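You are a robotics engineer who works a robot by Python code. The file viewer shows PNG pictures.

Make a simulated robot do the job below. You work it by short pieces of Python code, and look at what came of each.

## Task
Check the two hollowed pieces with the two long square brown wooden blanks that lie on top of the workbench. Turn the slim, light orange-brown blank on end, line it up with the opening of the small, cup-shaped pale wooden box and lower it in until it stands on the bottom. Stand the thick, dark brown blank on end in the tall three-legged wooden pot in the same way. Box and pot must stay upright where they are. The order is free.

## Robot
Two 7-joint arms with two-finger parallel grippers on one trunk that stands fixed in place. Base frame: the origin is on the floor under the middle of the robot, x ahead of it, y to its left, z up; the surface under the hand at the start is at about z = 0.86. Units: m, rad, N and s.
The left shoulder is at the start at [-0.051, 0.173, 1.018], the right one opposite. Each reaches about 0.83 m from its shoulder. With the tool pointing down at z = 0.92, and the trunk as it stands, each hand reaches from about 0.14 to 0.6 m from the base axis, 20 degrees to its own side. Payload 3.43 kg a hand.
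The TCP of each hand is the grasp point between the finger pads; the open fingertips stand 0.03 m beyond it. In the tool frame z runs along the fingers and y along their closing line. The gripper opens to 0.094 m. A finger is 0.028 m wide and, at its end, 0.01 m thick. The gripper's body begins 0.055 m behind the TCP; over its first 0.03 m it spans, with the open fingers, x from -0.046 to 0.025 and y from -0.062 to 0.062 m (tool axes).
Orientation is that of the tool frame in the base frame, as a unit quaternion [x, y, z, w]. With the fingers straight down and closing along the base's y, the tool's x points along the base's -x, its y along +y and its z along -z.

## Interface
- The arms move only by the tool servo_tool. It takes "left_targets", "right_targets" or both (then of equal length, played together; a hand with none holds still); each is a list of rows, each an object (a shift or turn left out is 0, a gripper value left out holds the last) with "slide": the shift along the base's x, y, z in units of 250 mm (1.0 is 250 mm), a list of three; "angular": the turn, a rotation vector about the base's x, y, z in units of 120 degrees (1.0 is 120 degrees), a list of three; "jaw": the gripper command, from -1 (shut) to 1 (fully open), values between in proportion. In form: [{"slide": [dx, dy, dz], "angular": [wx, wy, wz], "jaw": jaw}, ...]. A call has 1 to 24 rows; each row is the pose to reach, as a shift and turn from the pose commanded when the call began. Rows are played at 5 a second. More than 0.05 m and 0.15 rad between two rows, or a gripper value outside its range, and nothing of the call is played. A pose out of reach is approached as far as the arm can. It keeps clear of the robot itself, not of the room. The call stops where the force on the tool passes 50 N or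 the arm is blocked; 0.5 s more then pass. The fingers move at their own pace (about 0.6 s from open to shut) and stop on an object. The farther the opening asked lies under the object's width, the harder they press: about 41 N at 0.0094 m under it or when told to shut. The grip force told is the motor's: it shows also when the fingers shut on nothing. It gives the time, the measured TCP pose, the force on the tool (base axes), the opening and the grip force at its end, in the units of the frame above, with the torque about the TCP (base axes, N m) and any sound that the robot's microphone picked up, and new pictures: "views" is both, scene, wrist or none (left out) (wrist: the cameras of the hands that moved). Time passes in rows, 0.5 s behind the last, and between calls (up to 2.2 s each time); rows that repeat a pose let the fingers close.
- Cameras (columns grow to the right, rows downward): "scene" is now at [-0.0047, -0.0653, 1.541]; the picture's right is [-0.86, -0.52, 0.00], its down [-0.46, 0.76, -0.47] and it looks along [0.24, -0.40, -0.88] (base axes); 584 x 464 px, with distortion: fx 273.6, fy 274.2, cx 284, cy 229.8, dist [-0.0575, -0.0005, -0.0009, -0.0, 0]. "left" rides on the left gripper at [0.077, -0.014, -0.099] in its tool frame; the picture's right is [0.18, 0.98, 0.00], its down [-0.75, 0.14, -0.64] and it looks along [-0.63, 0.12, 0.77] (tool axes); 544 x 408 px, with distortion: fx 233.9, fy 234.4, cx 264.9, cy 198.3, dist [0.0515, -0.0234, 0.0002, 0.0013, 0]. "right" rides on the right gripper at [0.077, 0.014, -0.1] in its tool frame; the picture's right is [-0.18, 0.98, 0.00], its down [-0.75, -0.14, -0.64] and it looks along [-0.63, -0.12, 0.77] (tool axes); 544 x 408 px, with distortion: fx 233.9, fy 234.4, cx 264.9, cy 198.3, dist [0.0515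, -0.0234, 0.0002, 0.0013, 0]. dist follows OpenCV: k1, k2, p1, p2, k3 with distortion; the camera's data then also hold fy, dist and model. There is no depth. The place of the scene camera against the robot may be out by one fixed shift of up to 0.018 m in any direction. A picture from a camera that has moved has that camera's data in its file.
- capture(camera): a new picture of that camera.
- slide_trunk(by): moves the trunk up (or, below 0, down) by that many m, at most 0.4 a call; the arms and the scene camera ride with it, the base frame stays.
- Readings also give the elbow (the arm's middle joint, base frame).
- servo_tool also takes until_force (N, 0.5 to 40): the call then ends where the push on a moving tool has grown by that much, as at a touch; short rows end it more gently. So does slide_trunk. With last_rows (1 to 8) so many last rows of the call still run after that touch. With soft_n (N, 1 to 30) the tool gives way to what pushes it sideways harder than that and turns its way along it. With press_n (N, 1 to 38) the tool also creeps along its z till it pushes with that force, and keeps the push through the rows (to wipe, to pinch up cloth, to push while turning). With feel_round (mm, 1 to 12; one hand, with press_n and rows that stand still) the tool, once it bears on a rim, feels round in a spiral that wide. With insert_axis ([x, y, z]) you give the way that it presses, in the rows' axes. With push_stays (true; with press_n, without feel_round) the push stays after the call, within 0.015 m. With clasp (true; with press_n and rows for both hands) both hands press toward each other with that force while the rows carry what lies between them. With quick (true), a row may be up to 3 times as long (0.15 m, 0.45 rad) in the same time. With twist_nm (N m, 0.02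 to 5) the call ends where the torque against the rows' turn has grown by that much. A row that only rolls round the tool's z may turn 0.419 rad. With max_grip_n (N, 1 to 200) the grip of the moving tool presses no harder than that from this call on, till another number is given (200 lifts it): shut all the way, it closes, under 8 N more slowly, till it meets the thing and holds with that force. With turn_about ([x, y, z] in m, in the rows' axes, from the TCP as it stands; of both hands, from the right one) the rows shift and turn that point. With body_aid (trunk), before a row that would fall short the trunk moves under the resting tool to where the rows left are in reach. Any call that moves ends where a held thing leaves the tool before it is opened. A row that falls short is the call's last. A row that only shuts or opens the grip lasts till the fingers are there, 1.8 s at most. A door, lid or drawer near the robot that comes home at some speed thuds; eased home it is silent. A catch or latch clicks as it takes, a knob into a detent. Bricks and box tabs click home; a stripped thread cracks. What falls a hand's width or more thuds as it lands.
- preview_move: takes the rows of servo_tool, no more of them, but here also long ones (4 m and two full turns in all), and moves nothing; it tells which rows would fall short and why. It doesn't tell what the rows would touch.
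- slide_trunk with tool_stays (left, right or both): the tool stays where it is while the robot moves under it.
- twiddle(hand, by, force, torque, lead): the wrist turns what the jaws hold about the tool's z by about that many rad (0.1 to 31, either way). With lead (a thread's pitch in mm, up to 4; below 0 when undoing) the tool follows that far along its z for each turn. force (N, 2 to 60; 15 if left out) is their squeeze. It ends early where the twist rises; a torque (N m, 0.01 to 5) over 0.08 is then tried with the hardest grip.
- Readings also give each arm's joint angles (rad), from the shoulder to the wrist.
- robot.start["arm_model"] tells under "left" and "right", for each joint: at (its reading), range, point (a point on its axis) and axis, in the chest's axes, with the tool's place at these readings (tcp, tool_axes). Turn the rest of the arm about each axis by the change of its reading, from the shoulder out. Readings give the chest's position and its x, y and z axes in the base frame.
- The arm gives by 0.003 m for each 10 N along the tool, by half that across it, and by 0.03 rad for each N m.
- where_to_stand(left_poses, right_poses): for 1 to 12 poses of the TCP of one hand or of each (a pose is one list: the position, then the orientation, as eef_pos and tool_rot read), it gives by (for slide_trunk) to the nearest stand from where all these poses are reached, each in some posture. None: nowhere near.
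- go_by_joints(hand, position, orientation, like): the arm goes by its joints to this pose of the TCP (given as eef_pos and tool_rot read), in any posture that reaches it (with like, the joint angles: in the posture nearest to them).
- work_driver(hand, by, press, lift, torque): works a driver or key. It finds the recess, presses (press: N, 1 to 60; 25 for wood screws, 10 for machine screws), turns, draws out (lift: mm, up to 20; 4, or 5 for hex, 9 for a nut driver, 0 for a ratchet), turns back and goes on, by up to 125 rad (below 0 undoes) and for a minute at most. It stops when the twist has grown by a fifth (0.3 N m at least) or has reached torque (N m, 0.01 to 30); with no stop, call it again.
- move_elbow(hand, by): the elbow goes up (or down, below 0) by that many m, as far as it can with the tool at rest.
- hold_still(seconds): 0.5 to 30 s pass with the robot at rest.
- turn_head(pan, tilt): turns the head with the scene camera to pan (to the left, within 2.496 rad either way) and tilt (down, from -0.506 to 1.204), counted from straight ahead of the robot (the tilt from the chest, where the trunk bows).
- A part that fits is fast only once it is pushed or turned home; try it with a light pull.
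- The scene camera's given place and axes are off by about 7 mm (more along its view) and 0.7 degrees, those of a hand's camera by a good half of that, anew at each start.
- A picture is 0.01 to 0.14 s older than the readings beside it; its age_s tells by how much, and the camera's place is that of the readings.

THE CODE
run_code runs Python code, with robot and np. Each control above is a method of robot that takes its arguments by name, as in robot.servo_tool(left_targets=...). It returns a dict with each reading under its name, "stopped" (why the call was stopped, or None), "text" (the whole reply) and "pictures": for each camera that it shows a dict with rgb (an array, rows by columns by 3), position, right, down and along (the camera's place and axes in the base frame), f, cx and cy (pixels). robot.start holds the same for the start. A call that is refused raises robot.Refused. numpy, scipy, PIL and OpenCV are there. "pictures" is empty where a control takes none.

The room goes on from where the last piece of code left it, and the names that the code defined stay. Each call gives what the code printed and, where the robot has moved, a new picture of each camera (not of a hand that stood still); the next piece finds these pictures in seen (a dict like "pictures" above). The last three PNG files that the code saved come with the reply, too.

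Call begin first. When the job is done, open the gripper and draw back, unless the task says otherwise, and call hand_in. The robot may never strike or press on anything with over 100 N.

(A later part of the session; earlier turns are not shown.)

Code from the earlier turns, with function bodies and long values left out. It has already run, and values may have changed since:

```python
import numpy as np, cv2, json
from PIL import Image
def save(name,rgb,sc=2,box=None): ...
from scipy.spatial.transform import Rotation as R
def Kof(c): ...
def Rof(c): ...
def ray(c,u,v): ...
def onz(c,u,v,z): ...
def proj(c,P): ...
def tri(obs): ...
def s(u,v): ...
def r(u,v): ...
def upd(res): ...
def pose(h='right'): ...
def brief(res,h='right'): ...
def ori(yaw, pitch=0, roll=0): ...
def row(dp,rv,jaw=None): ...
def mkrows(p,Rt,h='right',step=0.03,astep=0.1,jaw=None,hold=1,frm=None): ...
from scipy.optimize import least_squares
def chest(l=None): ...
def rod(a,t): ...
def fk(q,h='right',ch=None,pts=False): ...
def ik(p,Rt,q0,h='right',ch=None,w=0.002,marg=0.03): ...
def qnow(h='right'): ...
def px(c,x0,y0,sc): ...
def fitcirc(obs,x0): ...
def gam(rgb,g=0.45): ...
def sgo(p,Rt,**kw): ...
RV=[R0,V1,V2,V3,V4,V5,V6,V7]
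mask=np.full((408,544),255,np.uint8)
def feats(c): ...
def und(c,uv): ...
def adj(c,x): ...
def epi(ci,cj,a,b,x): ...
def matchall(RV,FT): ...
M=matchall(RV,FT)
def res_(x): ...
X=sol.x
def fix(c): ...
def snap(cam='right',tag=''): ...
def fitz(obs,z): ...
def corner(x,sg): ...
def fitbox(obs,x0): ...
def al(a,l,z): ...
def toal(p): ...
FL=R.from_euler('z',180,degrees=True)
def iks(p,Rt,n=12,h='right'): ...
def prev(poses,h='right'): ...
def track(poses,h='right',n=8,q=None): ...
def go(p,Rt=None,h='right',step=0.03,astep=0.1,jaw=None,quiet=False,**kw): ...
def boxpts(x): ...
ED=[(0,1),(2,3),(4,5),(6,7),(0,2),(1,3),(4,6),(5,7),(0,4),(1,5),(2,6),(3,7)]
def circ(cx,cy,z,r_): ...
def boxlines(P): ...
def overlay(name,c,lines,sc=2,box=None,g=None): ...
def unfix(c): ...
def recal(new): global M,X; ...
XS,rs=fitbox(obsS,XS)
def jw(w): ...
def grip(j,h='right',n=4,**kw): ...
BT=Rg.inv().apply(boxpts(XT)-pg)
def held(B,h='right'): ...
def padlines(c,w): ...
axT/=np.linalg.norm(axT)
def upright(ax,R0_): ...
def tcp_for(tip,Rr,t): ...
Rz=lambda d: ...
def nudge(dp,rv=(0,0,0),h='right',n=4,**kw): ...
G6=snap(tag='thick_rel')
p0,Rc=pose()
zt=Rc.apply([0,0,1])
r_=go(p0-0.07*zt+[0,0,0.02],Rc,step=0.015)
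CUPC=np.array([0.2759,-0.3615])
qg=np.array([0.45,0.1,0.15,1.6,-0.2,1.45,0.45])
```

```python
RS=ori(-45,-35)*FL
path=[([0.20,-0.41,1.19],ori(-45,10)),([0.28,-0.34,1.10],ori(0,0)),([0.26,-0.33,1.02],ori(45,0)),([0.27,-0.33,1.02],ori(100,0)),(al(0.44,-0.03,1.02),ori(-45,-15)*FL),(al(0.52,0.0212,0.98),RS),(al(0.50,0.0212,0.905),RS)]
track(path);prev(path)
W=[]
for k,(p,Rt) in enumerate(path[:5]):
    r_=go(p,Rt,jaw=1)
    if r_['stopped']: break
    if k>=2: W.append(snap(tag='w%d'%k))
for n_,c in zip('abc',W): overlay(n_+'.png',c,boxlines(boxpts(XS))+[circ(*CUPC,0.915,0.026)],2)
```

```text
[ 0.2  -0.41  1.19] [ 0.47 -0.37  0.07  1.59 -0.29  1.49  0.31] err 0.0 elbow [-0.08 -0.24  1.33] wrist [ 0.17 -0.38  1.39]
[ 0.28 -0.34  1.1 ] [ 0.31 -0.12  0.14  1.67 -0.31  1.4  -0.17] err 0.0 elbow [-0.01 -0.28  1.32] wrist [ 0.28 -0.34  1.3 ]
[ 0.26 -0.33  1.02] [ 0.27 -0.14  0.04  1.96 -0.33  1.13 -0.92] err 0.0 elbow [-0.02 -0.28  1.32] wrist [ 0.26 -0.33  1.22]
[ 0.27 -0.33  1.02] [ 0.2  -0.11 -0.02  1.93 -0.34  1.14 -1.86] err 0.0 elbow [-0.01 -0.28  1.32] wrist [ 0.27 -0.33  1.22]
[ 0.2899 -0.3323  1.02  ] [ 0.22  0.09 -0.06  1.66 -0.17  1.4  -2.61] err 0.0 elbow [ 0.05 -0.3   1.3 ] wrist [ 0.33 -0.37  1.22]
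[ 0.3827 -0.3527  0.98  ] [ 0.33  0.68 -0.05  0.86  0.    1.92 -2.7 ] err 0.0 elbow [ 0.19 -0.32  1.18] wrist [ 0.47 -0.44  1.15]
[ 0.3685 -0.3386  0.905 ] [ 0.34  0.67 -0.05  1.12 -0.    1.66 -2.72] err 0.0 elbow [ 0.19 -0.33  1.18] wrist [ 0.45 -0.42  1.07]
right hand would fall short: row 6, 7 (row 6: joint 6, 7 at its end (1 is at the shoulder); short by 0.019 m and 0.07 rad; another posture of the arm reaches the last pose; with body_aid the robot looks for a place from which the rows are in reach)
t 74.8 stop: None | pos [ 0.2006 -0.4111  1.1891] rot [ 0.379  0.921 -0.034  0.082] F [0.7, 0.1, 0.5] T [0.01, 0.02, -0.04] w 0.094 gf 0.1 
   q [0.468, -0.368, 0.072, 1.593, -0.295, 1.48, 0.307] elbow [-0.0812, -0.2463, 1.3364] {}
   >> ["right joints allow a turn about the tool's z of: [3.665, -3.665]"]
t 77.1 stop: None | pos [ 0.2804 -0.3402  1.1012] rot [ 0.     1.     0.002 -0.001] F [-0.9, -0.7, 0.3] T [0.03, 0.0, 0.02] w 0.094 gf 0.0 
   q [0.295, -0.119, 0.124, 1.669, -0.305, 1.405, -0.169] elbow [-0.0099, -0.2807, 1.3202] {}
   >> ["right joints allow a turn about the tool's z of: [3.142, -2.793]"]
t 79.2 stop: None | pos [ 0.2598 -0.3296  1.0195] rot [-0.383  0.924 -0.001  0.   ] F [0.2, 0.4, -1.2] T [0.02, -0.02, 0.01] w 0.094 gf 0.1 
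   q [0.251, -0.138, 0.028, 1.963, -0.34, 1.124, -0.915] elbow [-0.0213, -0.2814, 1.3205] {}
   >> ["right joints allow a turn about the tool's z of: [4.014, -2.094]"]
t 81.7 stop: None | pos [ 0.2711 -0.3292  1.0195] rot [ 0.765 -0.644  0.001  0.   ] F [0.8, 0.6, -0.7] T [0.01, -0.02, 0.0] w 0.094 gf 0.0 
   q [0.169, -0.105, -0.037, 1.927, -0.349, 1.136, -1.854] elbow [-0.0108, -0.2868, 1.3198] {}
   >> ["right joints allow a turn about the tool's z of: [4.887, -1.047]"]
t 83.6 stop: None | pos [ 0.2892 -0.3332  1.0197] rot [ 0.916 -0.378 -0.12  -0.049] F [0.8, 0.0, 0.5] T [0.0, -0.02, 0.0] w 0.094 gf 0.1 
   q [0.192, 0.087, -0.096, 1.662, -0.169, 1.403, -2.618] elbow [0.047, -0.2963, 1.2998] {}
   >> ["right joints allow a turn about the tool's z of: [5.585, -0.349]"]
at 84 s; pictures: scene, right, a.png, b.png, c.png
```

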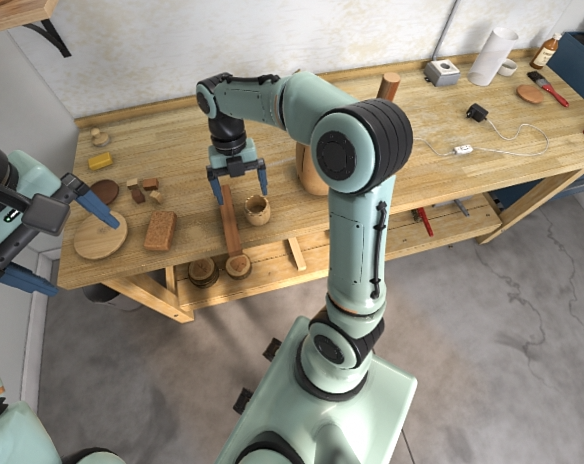

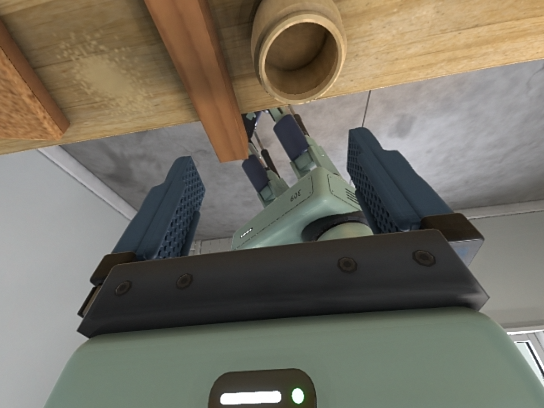

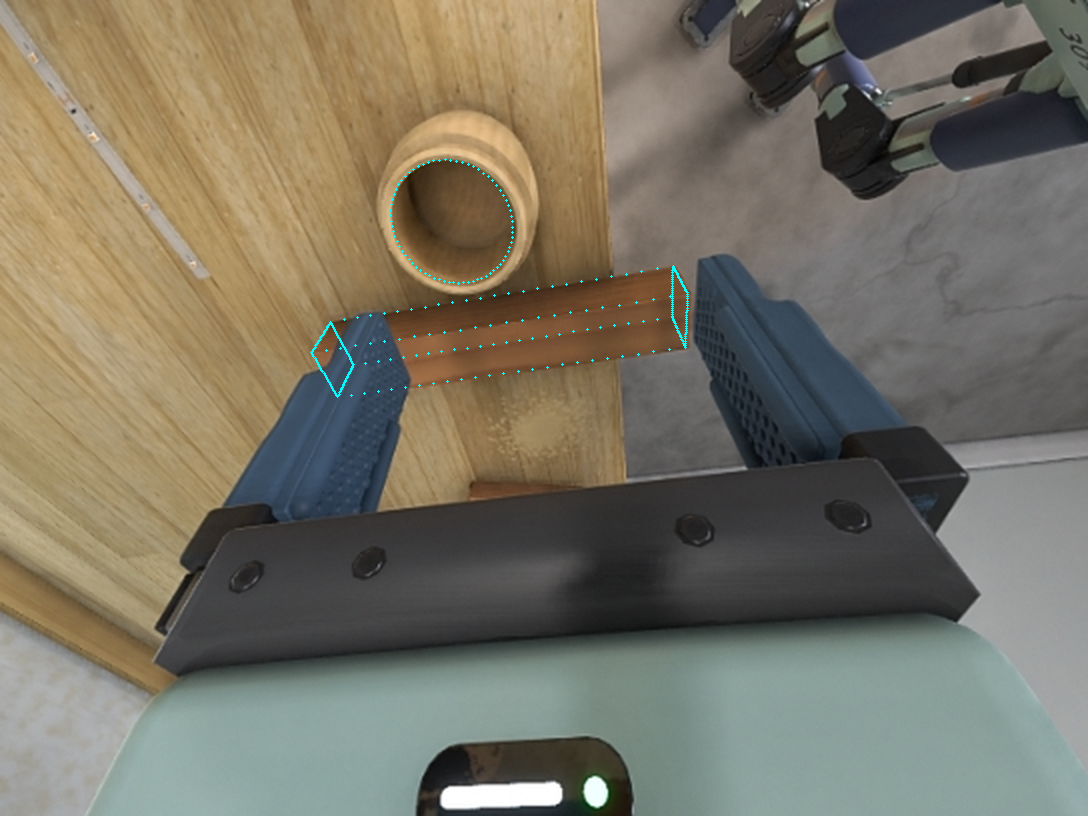

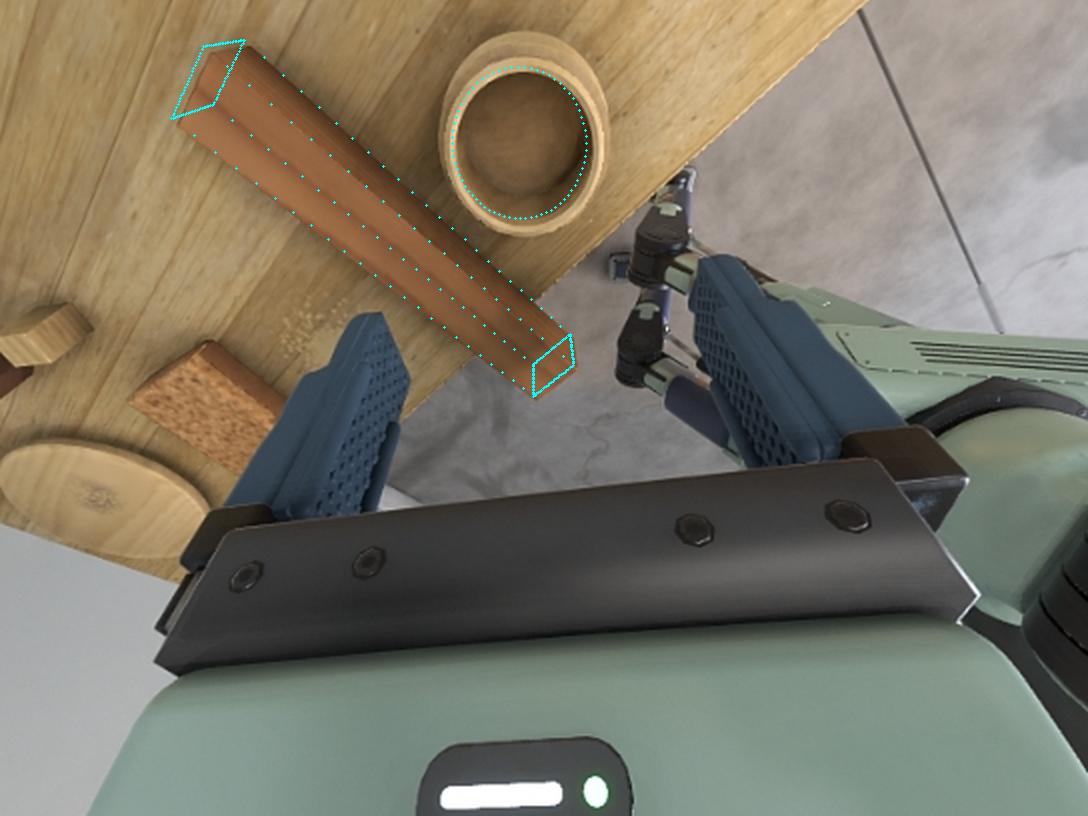

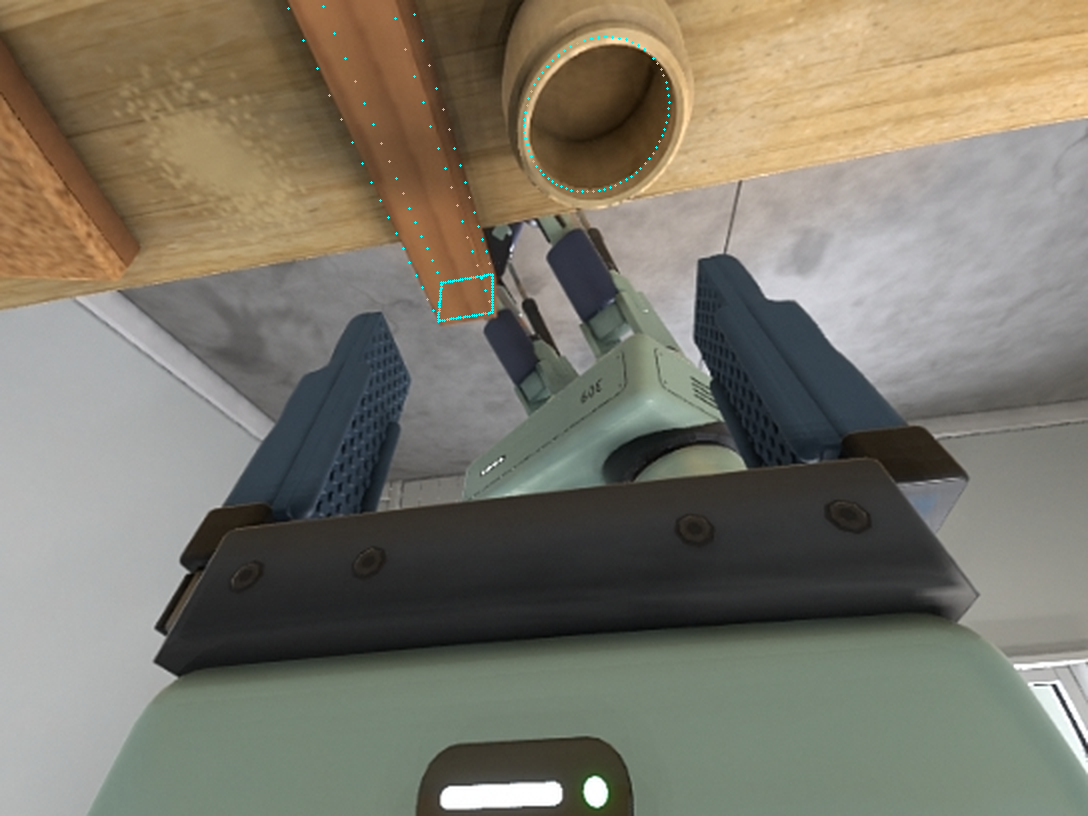

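```python
recal(W)
for c in RV: unfix(c)
NV=len(RV)
def adj2(c,x,y):
    o,Rc=adj(c,x);return o+y[:3],R.from_rotvec(y[3:]).as_matrix()@Rc
def epi2(oi,Ri,oj,Rj,a,b):
    da=a@Ri.T;db=b@Rj.T;t=oj-oi;t=t/np.linalg.norm(t);n=np.cross(t,da);m=np.cross(t,db)
    return (n*db).sum(1)/np.sqrt((n*n).sum(1)+(m*m).sum(1))*234
def res2(z):
    x=z[:6];Y=z[6:].reshape(-1,6);C=[adj2(c,x,y) for c,y in zip(RV,Y)]
    return np.concatenate([epi2(*C[i],*C[j],a_,b_)/0.25*min(1,np.sqrt(60/len(a_))) for i,j,a_,b_ in M]+[x[:3]/0.003,x[3:]/0.005,(Y[:,:3]/0.001).ravel(),(Y[:,3:]/0.002).ravel()])
sol=least_squares(res2,np.r_[X,np.zeros(6*NV)],loss='soft_l1',x_scale=0.001);X2=sol.x[:6];Y2=sol.x[6:].reshape(-1,6)
print(X2,np.median(np.abs(sol.fun))*0.25);print((Y2*1000).round(1))
for c in RV: fix(c)
```

```text
X [-0.0028 -0.0001  0.0004 -0.0024  0.0069 -0.0082] 0.11376750931312864 sd [0.0001 0.0001 0.0001 0.0003 0.0003 0.0002]
[(0, 10, 74, 0.32), (0, 11, 12, 0.44), (0, 12, 10, 0.41), (1, 10, 151, 0.19), (2, 10, 67, 0.7), (2, 11, 13, 0.2), (2, 12, 52, 0.38), (3, 10, 112, 0.29), (3, 11, 10, 0.81), (4, 10, 58, 0.21), (4, 11, 18, 0.38), (4, 12, 15, 0.23), (5, 10, 100, 0.35), (5, 11, 35, 0.34), (5, 12, 30, 0.28), (6, 10, 14, 0.12), (6, 11, 9, 0.47), (6, 12, 16, 0.22), (7, 10, 23, 0.14), (7, 11, 12, 0.29), (7, 12, 17, 0.34), (8, 10, 9, 0.27), (8, 11, 14, 0.4), (8, 12, 11, 0.12), (9, 10, 47, 0.14), (9, 11, 31, 0.45), (9, 12, 52, 0.14), (10, 11, 72, 0.62), (10, 12, 15, 0.24), (11, 12, 58, 0.44)]
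[-0.0032  0.0001  0.0002 -0.0026  0.0067 -0.007 ] 0.047896748914315904
[[-1.7 -1.  -1.   0.3 -1.7  0.9]
 [ 0.5 -0.9  0.9  5.1 -0.3  0.2]
 [-0.8 -1.8  2.6  3.4 -1.5 -0.3]
 [ 0.  -0.6  0.4  6.1  2.   0.6]
 [ 0.1  2.4  0.4 -5.3  1.7  0.9]
 [-0.7  0.4 -1.3 -0.8 -1.   0.4]
 [ 1.6  0.3 -0.1 -3.3  1.1 -3.7]
 [ 0.6  0.3 -0.5 -2.7 -0.7 -2. ]
 [ 0.4  1.3 -0.3 -1.8 -0.3  0.3]
 [ 0.9  1.3  0.5 -1.1  0.2 -1.5]
 [ 0.1  0.5  0.7 -0.3  0.1  0.5]
 [-0.5 -0.9 -1.1  1.1 -1.5 -0.9]
 [-0.6 -0.4 -0.2  3.1  0.5  2.6]]
at 84 s; pictures: none, as the robot has not moved
```

```python
from scipy.ndimage import map_coordinates, gaussian_filter
X=X2.copy()
def withpose(c,o,Rc):
    d_=dict(c);d_['position']=o;d_['right'],d_['down'],d_['along']=Rc.T;return d_
for c in RV: unfix(c)
BV=[withpose(c,*adj2(c,X,y)) for c,y in zip(RV,Y2)]
for c in RV: fix(c)
def edges(c,P,Tn,rng=3.0,sign=0,thr=6,msk=mask):
    """P: 3D points, Tn: 3D tangents; returns subpixel edge points along image normals"""
    img=gaussian_filter(np.asarray(c['rgb']).astype(float),(0.5,0.5,0));uv=proj(c,P);t=proj(c,P+Tn*1e-4)-uv;t/=np.linalg.norm(t,axis=1)[:,None];n=np.c_[t[:,1],-t[:,0]]
    ss=np.arange(-rng-0.5,rng+0.51,0.125);out=[]
    for k in range(len(P)):
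        u,v=uv[k]
        if not(4<u<img.shape[1]-5 and 4<v<img.shape[0]-5) or (msk is not None and msk[int(v),int(u)]==0): continue
        pr=np.mean([[map_coordinates(img[...,ch],[v+ss*n[k,1]+o*t[k,1],u+ss*n[k,0]+o*t[k,0]],order=1) for ch in range(3)] for o in (-1,0,1)],0)
        g_=pr[:,8:]-pr[:,:-8];m=np.linalg.norm(g_,axis=0)/1.73
        if sign: m=m*(np.sign(g_.sum(0))==sign)
        i=m.argmax()
        if m[i]<thr or i in(0,len(m)-1): continue
        lo,hi=max(0,i-6),min(len(m),i+7);w=np.clip(m[lo:hi]-0.6*m[i],0,None);s_=(ss[4:-4][lo:hi]*w).sum()/w.sum()
        out.append((k,uv[k]+s_*n[k],n[k]))
    return out
th=np.linspace(0,2*np.pi,48,endpoint=False)
def cP(x): return np.c_[x[0]+x[3]*np.cos(th),x[1]+x[3]*np.sin(th),np.full(len(th),x[2])]
cT=np.c_[-np.sin(th),np.cos(th),0*th]
xc=np.array([0.2755,-0.361,0.915,0.026]);ids=[4,5,6,7,10,11,12]
for it in range(3):
    E=[(BV[i],edges(BV[i],cP(xc),cT,rng=3 if it==0 else 2,sign=-1 if 0 else 0)) for i in ids]
    f=lambda x:np.concatenate([[(proj(c,cP(x)[[k for k,_,_ in e]])-np.array([p for _,p,_ in e]))*np.array([n for _,_,n in e])][0].sum(1) for c,e in E])
    s_=least_squares(f,xc,loss='soft_l1',f_scale=0.3,x_scale=0.001);xc=s_.x;print(xc,np.median(np.abs(s_.fun)),len(s_.fun))
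def eline(x,i,j,n=20):
    P=boxpts(x);t=np.linspace(0.08,0.92,n)[:,None];return P[i]*(1-t)+P[j]*t,np.tile(P[j]-P[i],(n,1))/np.linalg.norm(P[j]-P[i])
FACES=[(0,1,3,2),(4,5,7,6),(0,1,5,4),(2,3,7,6),(0,2,6,4),(1,3,7,5)]
def silh(P,o):
    ce=P.mean(0);vis=[(P[list(f_)].mean(0)-ce)@(o-P[list(f_)].mean(0))>0 for f_ in FACES]
    return [(i,j) for i,j in ED if sum(v for f_,v in zip(FACES,vis) if i in f_ and j in f_)==1]
xs=XS.copy()
for it in range(3):
    E=[]
    for i in ids:
        c=BV[i]
        for ij in silh(boxpts(xs),c['position']):
            n_=20 if abs(ij[0]-ij[1])==4 else 6
            e=edges(c,*eline(xs,*ij,n_),rng=4 if it==0 else 2)
            if e:E.append((c,ij,n_,e))
    f=lambda x:np.concatenate([((proj(c,eline(x,*ij,n_)[0][[k for k,_,_ in e]])-np.array([p for _,p,_ in e]))*np.array([n for _,_,n in e])).sum(1) for c,ij,n_,e in E])
    s_=least_squares(f,xs,loss='soft_l1',f_scale=0.3,x_scale=0.001);xs=s_.x;print(xs,np.degrees(xs[2]),np.median(np.abs(s_.fun)),len(s_.fun))
ims=[]
for i in (5,7,10,11,12,6):
    u,v=proj(BV[i],xc[:3])[0].astype(int);overlay('t.png',BV[i],[circ(*xc)]+boxlines(boxpts(xs)),4,(u-50,v-50,u+50,v+50));ims.append(np.array(Image.open('t.png')))
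Image.fromarray(np.vstack([np.hstack(ims[:3]),np.hstack(ims[3:])])).save('t.png')
```

```text
[ 0.2752 -0.3614  0.9196  0.0262] 0.24299454284154332 309
[ 0.275  -0.3614  0.9202  0.0263] 0.21842812615049084 332
[ 0.275  -0.3614  0.9202  0.0263] 0.22065669816191738 334
[ 0.3317 -0.3039 -0.7866  0.2121  0.0344  0.8603] -45.06775182112319 0.1920087697250603 262
[ 0.3317 -0.3039 -0.7866  0.212   0.0345  0.8604] -45.070724503890496 0.16453949095972584 257
[ 0.3317 -0.3039 -0.7866  0.212   0.0345  0.8604] -45.066499302023246 0.16502879913850982 258
at 84 s; pictures: t.png
```

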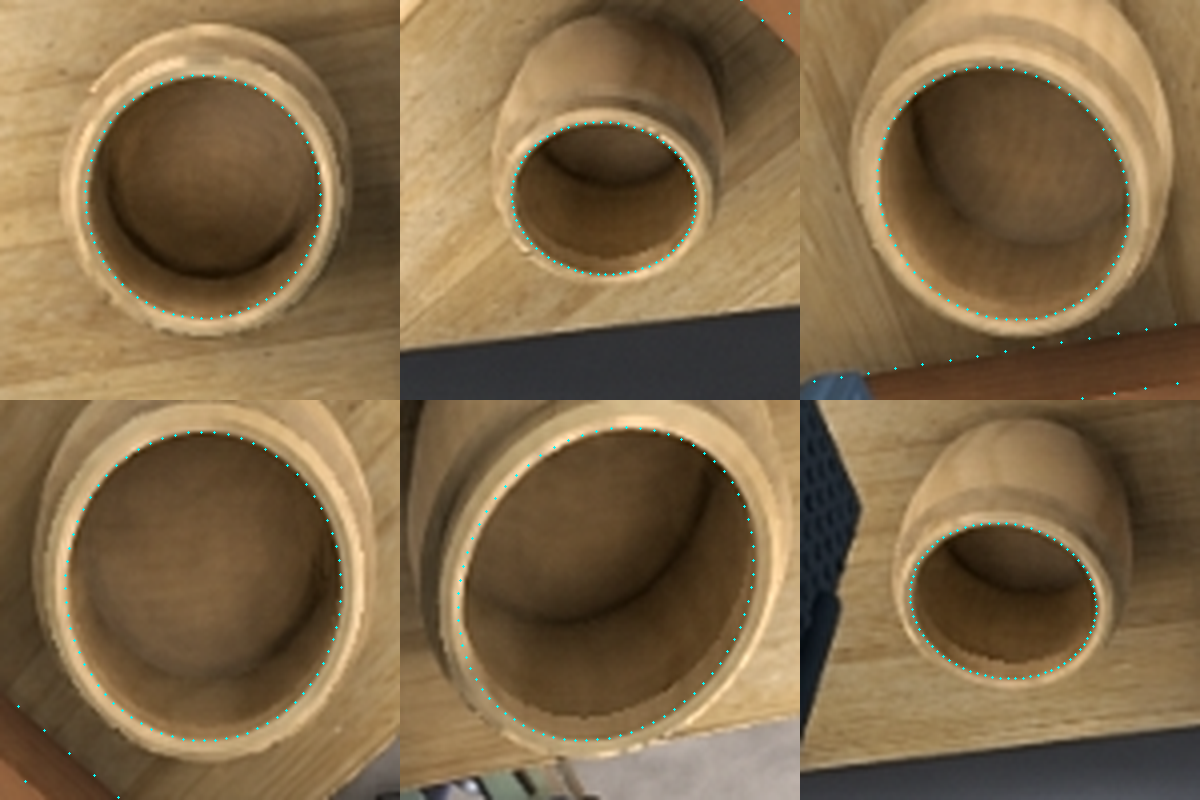

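```python
XS=xs.copy();XC=xc.copy()
path=[(al(0.49,0.0197,0.985),ori(-45,-25)*FL),(al(0.502,0.0197,0.95),RS),(al(0.502,0.0197,0.909),RS)]
track(path);pv=prev(path)
if 'every row' in pv['text']:
    for p,Rt in path[:2]: r_=go(p,Rt,step=0.015,jaw=jw(0.056))
    Wa=snap(tag='slim_a');overlay('a.png',Wa,boxlines(boxpts(XS))+[circ(*XC)]+padlines(Wa,0.056),3,(120,0,440,270))
```

```text
[ 0.3604 -0.3326  0.985 ] [ 0.23  0.44 -0.09  1.26 -0.06  1.61 -2.66] err 0.0 elbow [ 0.14 -0.31  1.24] wrist [ 0.42 -0.39  1.17]
[ 0.3689 -0.341   0.95  ] [ 0.31  0.63 -0.08  1.06  0.02  1.76 -2.72] err 0.0 elbow [ 0.18 -0.32  1.19] wrist [ 0.45 -0.42  1.12]
[ 0.3689 -0.341   0.909 ] [ 0.33  0.67 -0.08  1.11  0.01  1.67 -2.74] err 0.0 elbow [ 0.19 -0.32  1.18] wrist [ 0.45 -0.42  1.08]
every row is in reach
t 85.3 stop: None | pos [ 0.3603 -0.3326  0.9849] rot [ 0.902 -0.373 -0.2   -0.084] F [1.3, 0.3, -0.4] T [0.0, 0.01, 0.0] w 0.0561 gf 0.0 
   q [0.232, 0.438, -0.087, 1.258, -0.056, 1.607, -2.66] elbow [0.1422, -0.3076, 1.2428] {}
   >> ["right joints allow a turn about the tool's z of: [6.283, -0.349]"]
t 86.5 stop: None | pos [ 0.3687 -0.3398  0.95  ] rot [ 0.88  -0.365 -0.28  -0.114] F [0.2, -0.2, 0.0] T [-0.05, 0.0, -0.01] w 0.0561 gf 0.1 
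   q [0.311, 0.63, -0.079, 1.058, 0.016, 1.772, -2.709] elbow [0.1763, -0.3188, 1.1919] {}
   >> ["right joints allow a turn about the tool's z of: [6.283, -0.349]"]
at 87 s; pictures: scene, right, a.png
```

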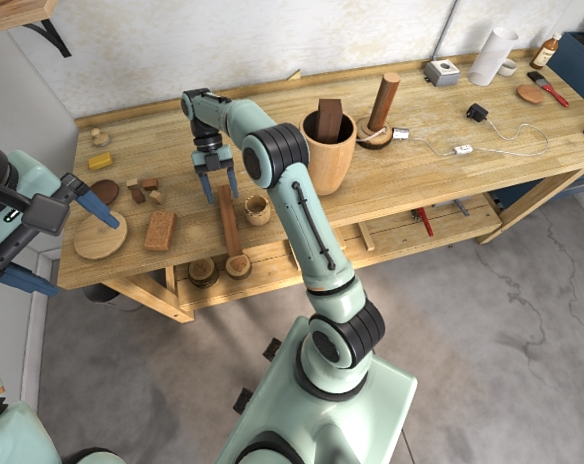

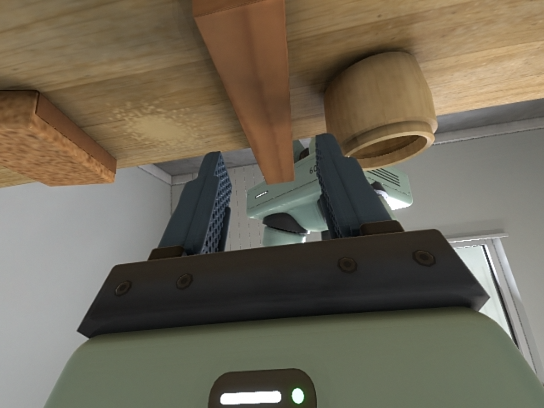

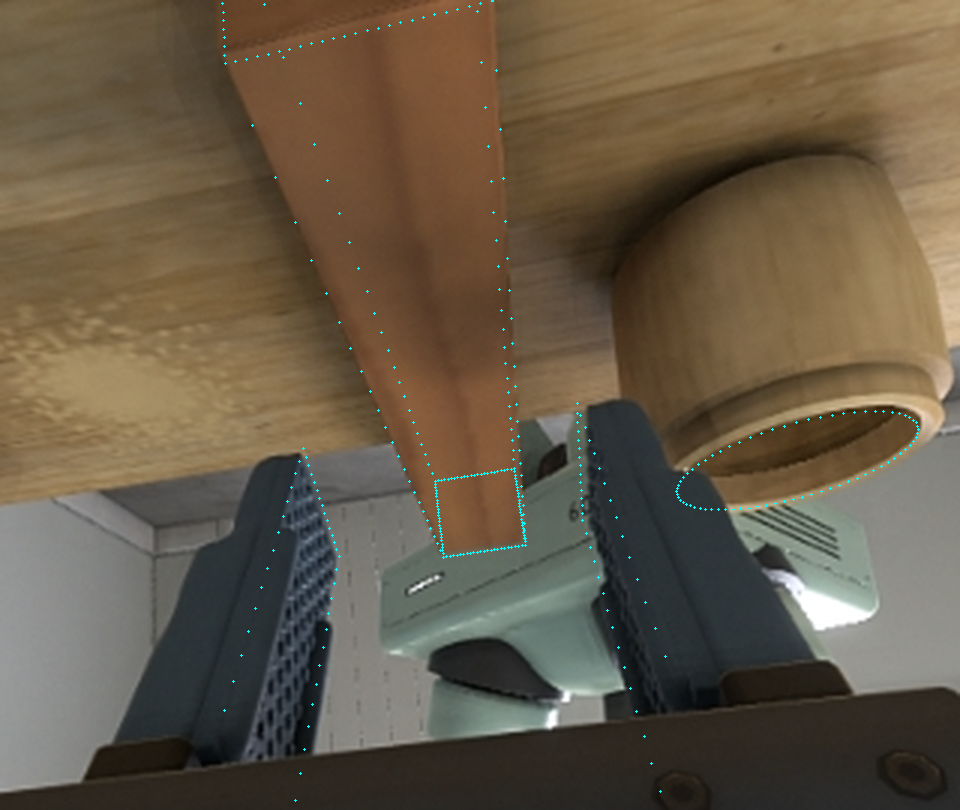

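```python
r_=go(al(0.502,0.0197,0.909),RS,step=0.006,until_force=4)
r_=nudge([0,0,0],n=3)
Wb=snap(tag='slim_b');overlay('a.png',Wb,boxlines(boxpts(XS))+[circ(*XC)]+padlines(Wb,0.056),3,(120,0,440,270))
print(toal(pose()[0]))
```

```text
t 88.7 stop: None | pos [ 0.3694 -0.3417  0.9079] rot [ 0.881 -0.365 -0.28  -0.114] F [-0.2, -0.2, -0.2] T [0.02, -0.02, 0.0] w 0.0561 gf 0.1 
   q [0.335, 0.681, -0.075, 1.098, 0.009, 1.681, -2.73] elbow [0.1854, -0.3252, 1.1785] {}
   >> ["right joints allow a turn about the tool's z of: [6.283, -0.349]"]
None pos [ 0.3694 -0.3417  0.908 ] F [-0.5, -0.9, 0.5] T [0.0, 0.02, -0.03] w 0.0561
[0.5028 0.0196 0.908 ]
at 89 s; pictures: scene, right, a.png
```

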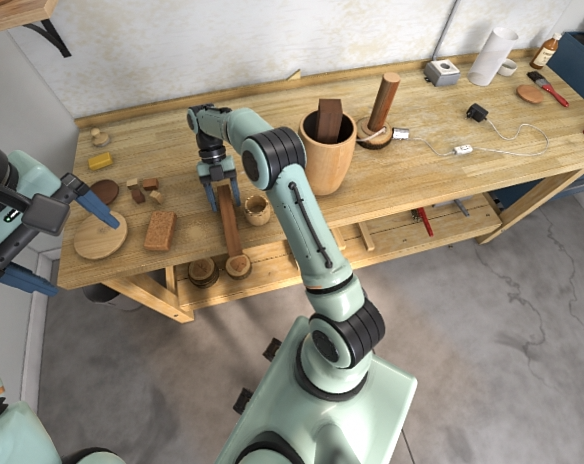

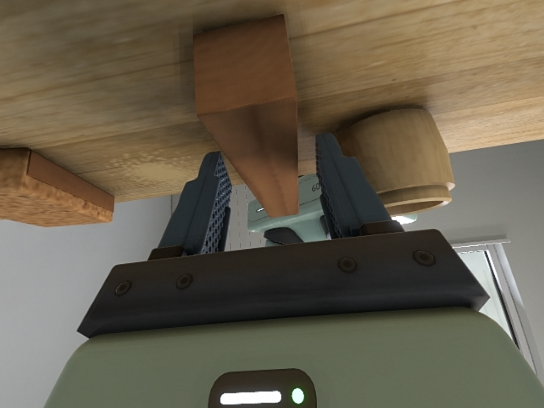

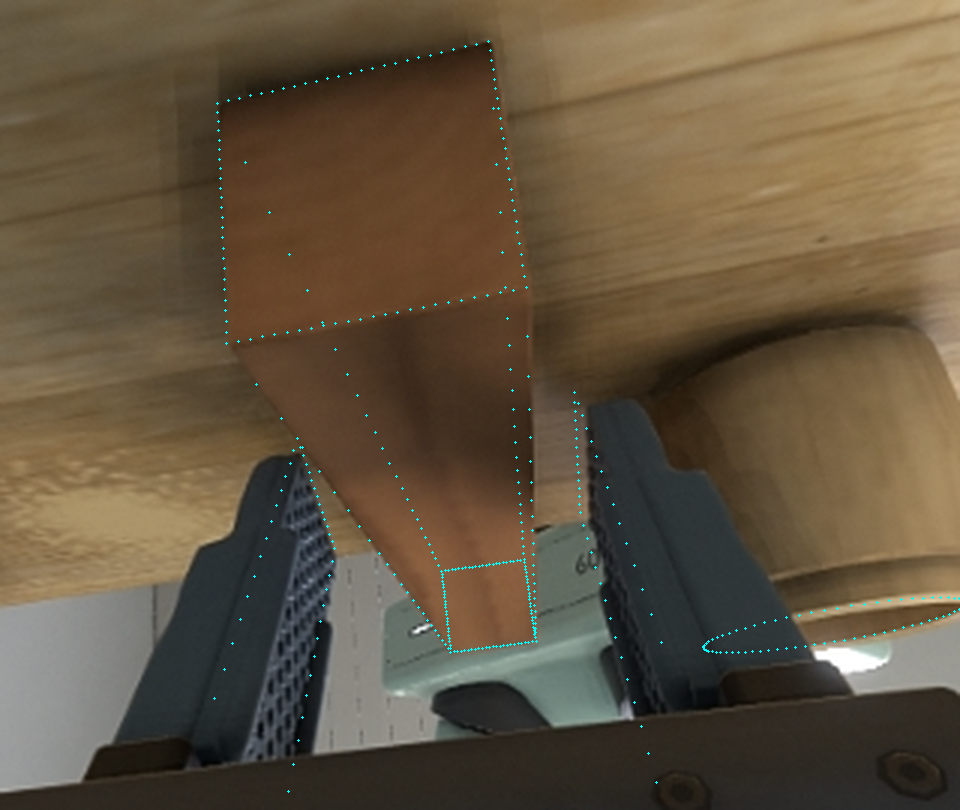

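```python
grip(jw(0.042),n=3)
grip(-1,n=5)
H1=snap(tag='slim_grip');pg,Rg=pose()
r_=go(pg+[0,0,0.015],Rg,step=0.004)
r_=upd(robot.hold_still(seconds=1));brief(r_)
H2=snap(tag='slim_lift')
def tocam(c,P): return (P-c['position'])@Rof(c).T
def fromcam(c,Q): return Q@Rof(c)+c['position']
BC=tocam(H1,boxpts(XS))
overlay('a.png',H1,boxlines(fromcam(H1,BC)),4,(170,0,400,250));overlay('b.png',H2,boxlines(fromcam(H2,BC)),4,(170,0,400,250))
```

```text
t 90.3 stop: None | pos [ 0.3692 -0.3418  0.9081] rot [ 0.881 -0.366 -0.277 -0.119] F [-0.2, 0.3, 0.3] T [0.04, 0.0, -0.02] w 0.0418 gf 0.1 
   q [0.339, 0.675, -0.073, 1.105, 0.012, 1.672, -2.735] elbow [0.1853, -0.3249, 1.1773] {}
t 91.7 stop: None | pos [ 0.3692 -0.3419  0.9082] rot [ 0.881 -0.365 -0.277 -0.117] F [-0.5, -0.4, -0.5] T [-0.03, 0.01, 0.01] w 0.0344 gf 40.6 
   q [0.339, 0.675, -0.073, 1.105, 0.01, 1.674, -2.735] elbow [0.1853, -0.3249, 1.1773] {}
t 93.0 stop: None | pos [ 0.3673 -0.3421  0.9261] rot [ 0.881 -0.364 -0.277 -0.118] F [0.4, 0.2, -1.1] T [0.0, 0.03, -0.04] w 0.0353 gf 0.2 
   q [0.333, 0.654, -0.068, 1.089, 0.012, 1.707, -2.726] elbow [0.1878, -0.3275, 1.1839] {}
   !! off by 0.0035 0.003
   >> ["right joints allow a turn about the tool's z of: [6.283, -0.349]"]
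t 94.3 stop: None | pos [ 0.3674 -0.3421  0.926 ] rot [ 0.881 -0.364 -0.277 -0.118] F [-0.1, 0.1, -0.1] T [0.01, 0.02, -0.01] w 0.0339 gf 40.8 
   q [0.333, 0.656, -0.068, 1.089, 0.012, 1.707, -2.726] elbow [0.1878, -0.3275, 1.1839] {}
at 94 s; pictures: scene, right, a.png, b.png
```

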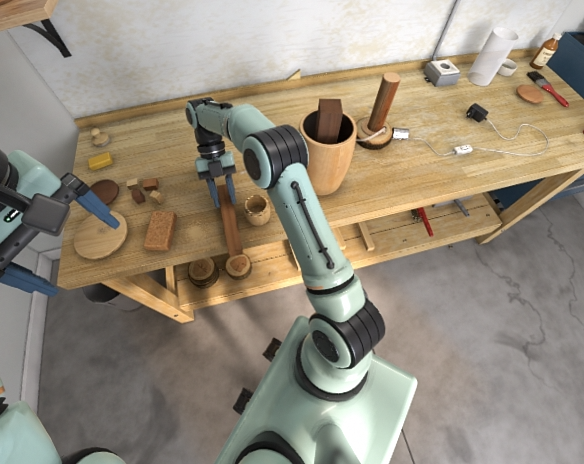

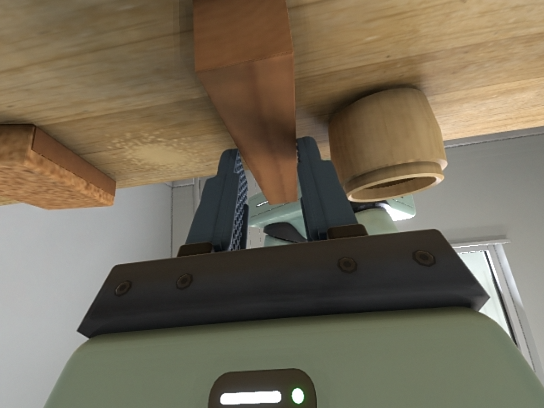

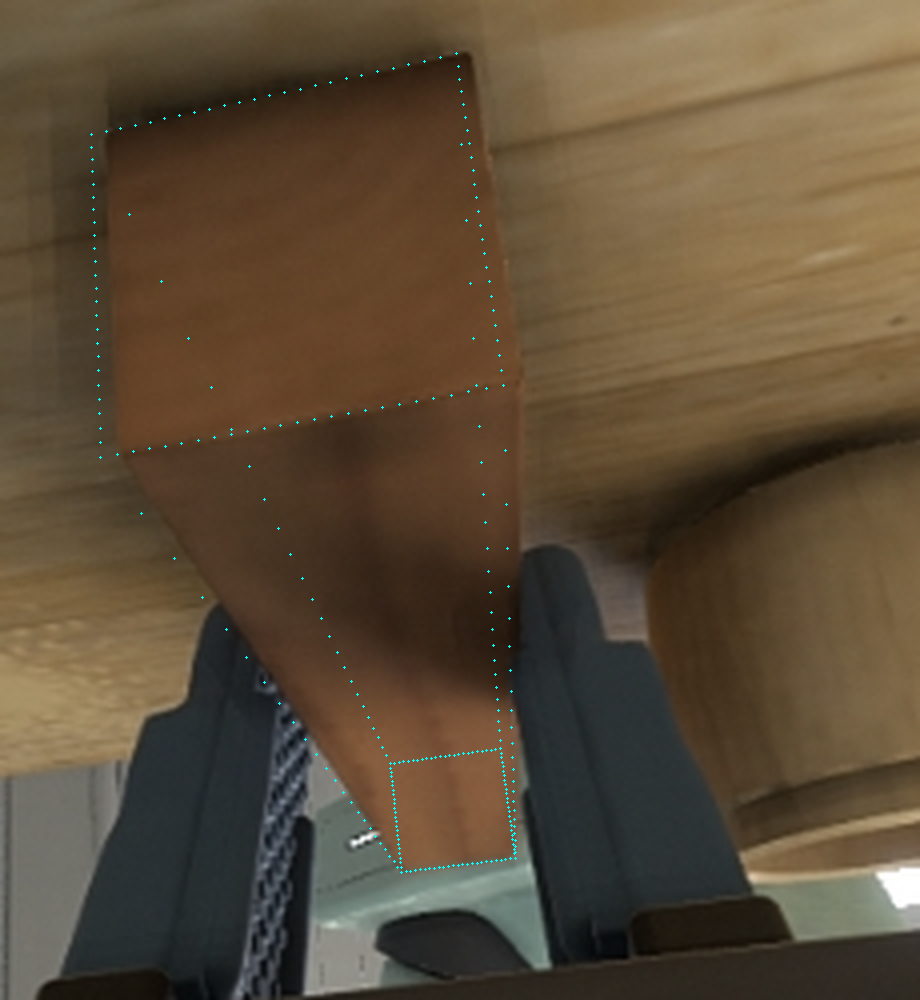

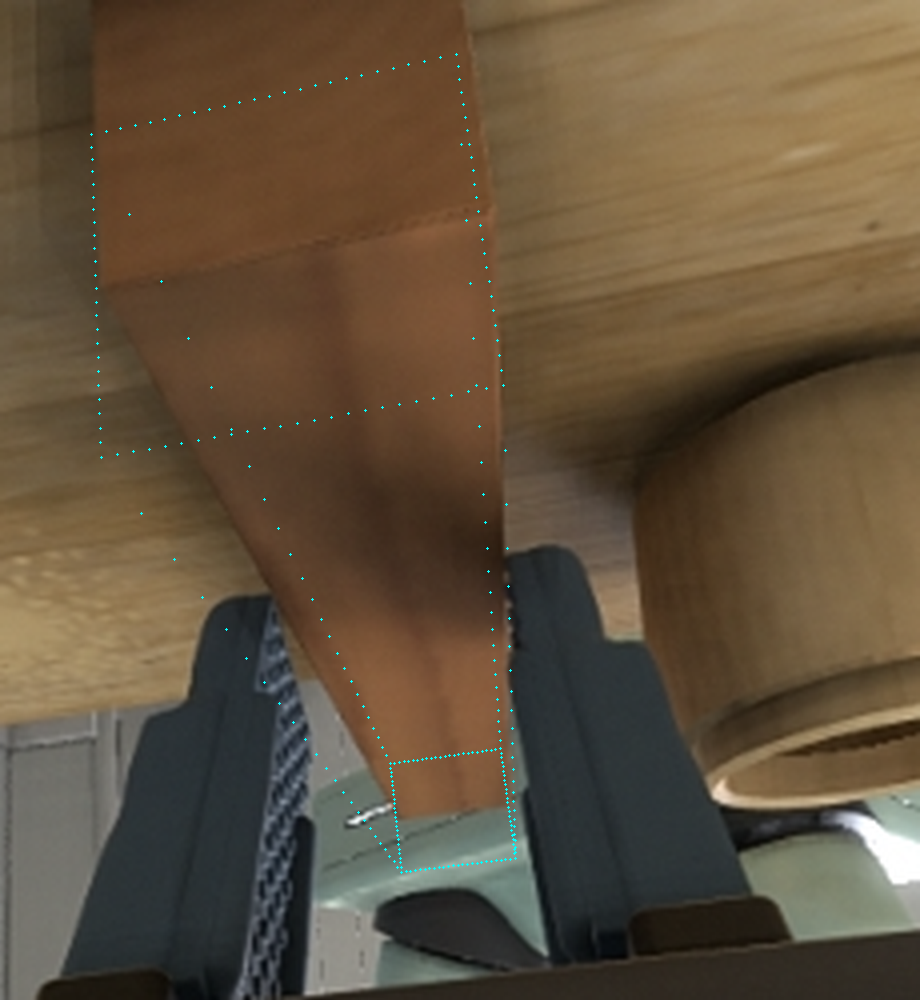

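```python
print(r_['text'])
grip(jw(0.056),n=4)
H3=snap(tag='slim_open');overlay('a.png',H3,boxlines(boxpts(XS))+[circ(*XC)],3,(120,0,460,270))
```

```text
time: 94.3
left_eef_pos: [0.2948, -0.0375, 1.2516]
left_tool_rot: [-0.001, 1.0, 0.0, 0.0]
left_ft_force: [-0.1, 0.2, 0.0]
left_mean force: [0.07, 0.04, 0.02]
left_torque: [-0.01, 0.0, -0.02]
left_grip_width: 0.0939
left_gripper_force: 0.0
left_joint angles: [-1.157, 0.522, -0.527, 0.827, -0.108, 1.967, 0.616]
left_elbow: [0.0818, 0.1093, 1.3072]
right_eef_pos: [0.3674, -0.3421, 0.926]
right_tool_rot: [0.881, -0.364, -0.277, -0.118]
right_ft_force: [-0.1, 0.1, -0.1]
right_mean force: [-0.12, 0.17, 0.37]
right_torque: [0.01, 0.02, -0.01]
right_grip_width: 0.0339
right_gripper_force: 40.8
right_joint angles: [0.333, 0.656, -0.068, 1.089, 0.012, 1.707, -2.726]
right_elbow: [0.1878, -0.3275, 1.1839]
trunk travel left (down, up): [-0.294, 0.042]
chest position: [-0.0798, 0.001, 1.0215]
chest axes: [[0.9915, 0.0, -0.1299], [0.0, 1.0, 0.0], [0.1299, 0.0, 0.9915]]
head pan, tilt: [-1.028, 1.086]
t 95.5 stop: None | pos [ 0.3683 -0.342   0.9253] rot [ 0.881 -0.364 -0.277 -0.118] F [-0.6, 0.0, -0.9] T [-0.03, -0.03, 0.0] w 0.0562 gf 0.1 
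   q [0.333, 0.653, -0.07, 1.093, 0.01, 1.705, -2.728] elbow [0.1834, -0.3268, 1.1828] {}
at 96 s; pictures: scene, right, a.png
```

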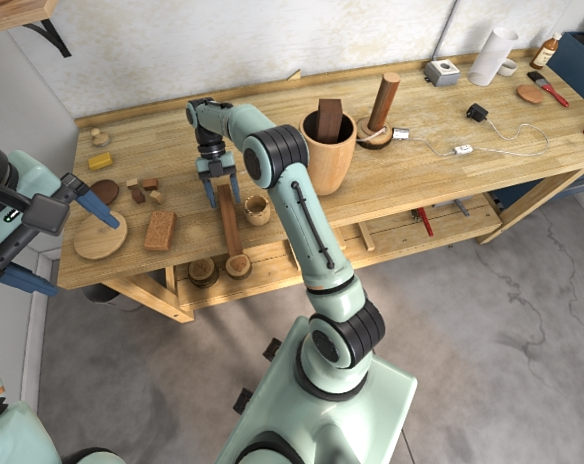

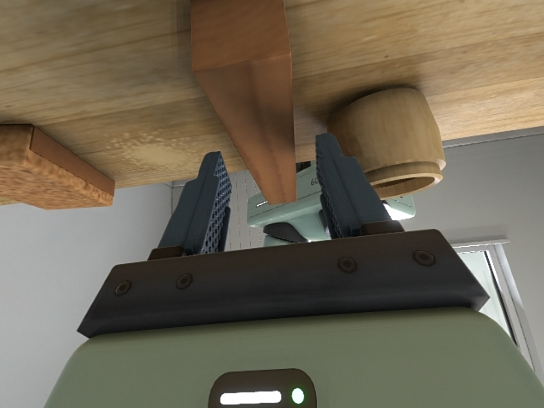

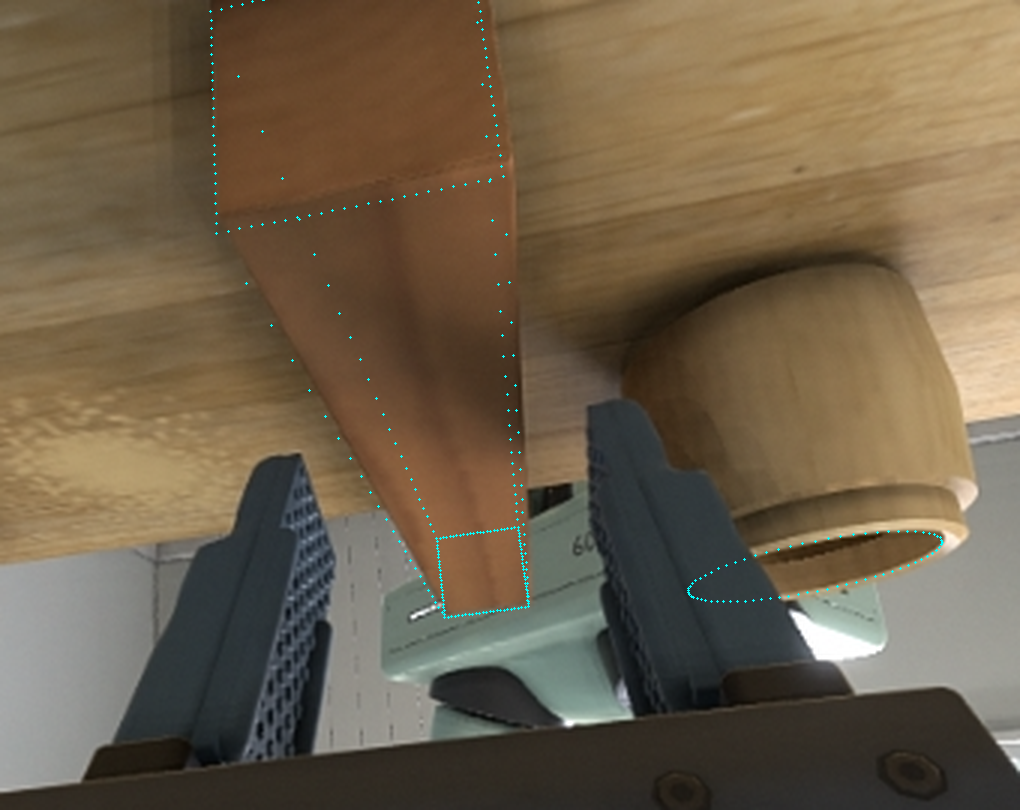

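```python
r_=go(al(0.501,0.0190,0.909),RS,step=0.004,until_force=4)
r_=nudge([0,0,0],n=2)
grip(jw(0.042),n=3)
grip(-1,n=6)
H1=snap(tag='slim_grip');pg,Rg=pose()
for i in range(3):
    r_=upd(robot.servo_tool(right_targets=[row([0,0,0.002],[0,0,0],-1),row([0,0,0.004],[0,0,0],-1)]+[row([0,0,0.005],[0,0,0],-1)]*3));brief(r_)
    if r_['right_gripper_force']<30 or r_['stopped']: break
r_=upd(robot.hold_still(seconds=2));brief(r_);print(r_['right_mean force'])
H2=snap(tag='slim_lift')
BC=tocam(H1,boxpts(XS))
overlay('a.png',H1,boxlines(fromcam(H1,BC)),4,(170,0,400,250));overlay('b.png',H2,boxlines(fromcam(H2,BC)),4,(170,0,400,250))
```

```text
t 96.9 stop: None | pos [ 0.3666 -0.3411  0.9084] rot [ 0.88  -0.365 -0.28  -0.115] F [0.0, -0.4, 0.3] T [-0.04, 0.02, -0.02] w 0.0562 gf 0.1 
   q [0.339, 0.675, -0.07, 1.107, 0.005, 1.676, -2.728] elbow [0.1872, -0.3283, 1.1772] {}
   >> ["right joints allow a turn about the tool's z of: [6.283, -0.349]"]
None pos [ 0.3667 -0.341   0.9083] F [0.2, -0.3, 0.3] T [0.03, -0.02, 0.0] w 0.0562
t 98.3 stop: None | pos [ 0.3665 -0.3407  0.9084] rot [ 0.881 -0.367 -0.277 -0.113] F [1.4, -0.5, -0.1] T [-0.03, 0.01, 0.04] w 0.042 gf 0.0 
   q [0.335, 0.668, -0.07, 1.119, 0.002, 1.663, -2.726] elbow [0.1868, -0.3248, 1.1763] {}
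t 99.9 stop: None | pos [ 0.3666 -0.3406  0.9083] rot [ 0.881 -0.366 -0.276 -0.112] F [-0.5, -0.5, -0.7] T [0.02, 0.07, 0.0] w 0.0343 gf 41.0 
   q [0.335, 0.67, -0.07, 1.117, 0.002, 1.663, -2.724] elbow [0.1868, -0.3248, 1.1763] {}
t 101.0 stop: None | pos [ 0.3678 -0.3421  0.9121] rot [ 0.882 -0.366 -0.275 -0.111] F [-0.6, 0.5, 0.5] T [-0.08, -0.03, -0.02] w 0.0343 gf 41.1 
   q [0.333, 0.661, -0.07, 1.117, 0.002, 1.669, -2.723] elbow [0.186, -0.3245, 1.18] {}
t 102.2 stop: None | pos [ 0.3676 -0.3415  0.9169] rot [ 0.881 -0.366 -0.277 -0.113] F [0.3, -0.3, -2.0] T [-0.05, -0.06, -0.02] w 0.0343 gf 41.0 
   q [0.333, 0.661, -0.068, 1.103, 0.003, 1.688, -2.723] elbow [0.186, -0.3245, 1.18] {}
t 103.3 stop: None | pos [ 0.3675 -0.341   0.9222] rot [ 0.881 -0.366 -0.277 -0.113] F [0.0, 0.6, -2.7] T [-0.07, -0.07, 0.0] w 0.0343 gf 40.8 
   q [0.332, 0.654, -0.066, 1.1, 0.003, 1.698, -2.719] elbow [0.1848, -0.3227, 1.1855] {}
t 105.3 stop: None | pos [ 0.3674 -0.341   0.9223] rot [ 0.881 -0.366 -0.277 -0.113] F [-0.5, -0.5, -1.5] T [-0.04, -0.06, 0.01] w 0.0343 gf 41.0 
   q [0.332, 0.654, -0.066, 1.1, 0.003, 1.698, -2.719] elbow [0.1848, -0.3227, 1.1855] {}
[0.13, -0.04, -1.63]
at 105 s; pictures: scene, right, a.png, b.png
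```

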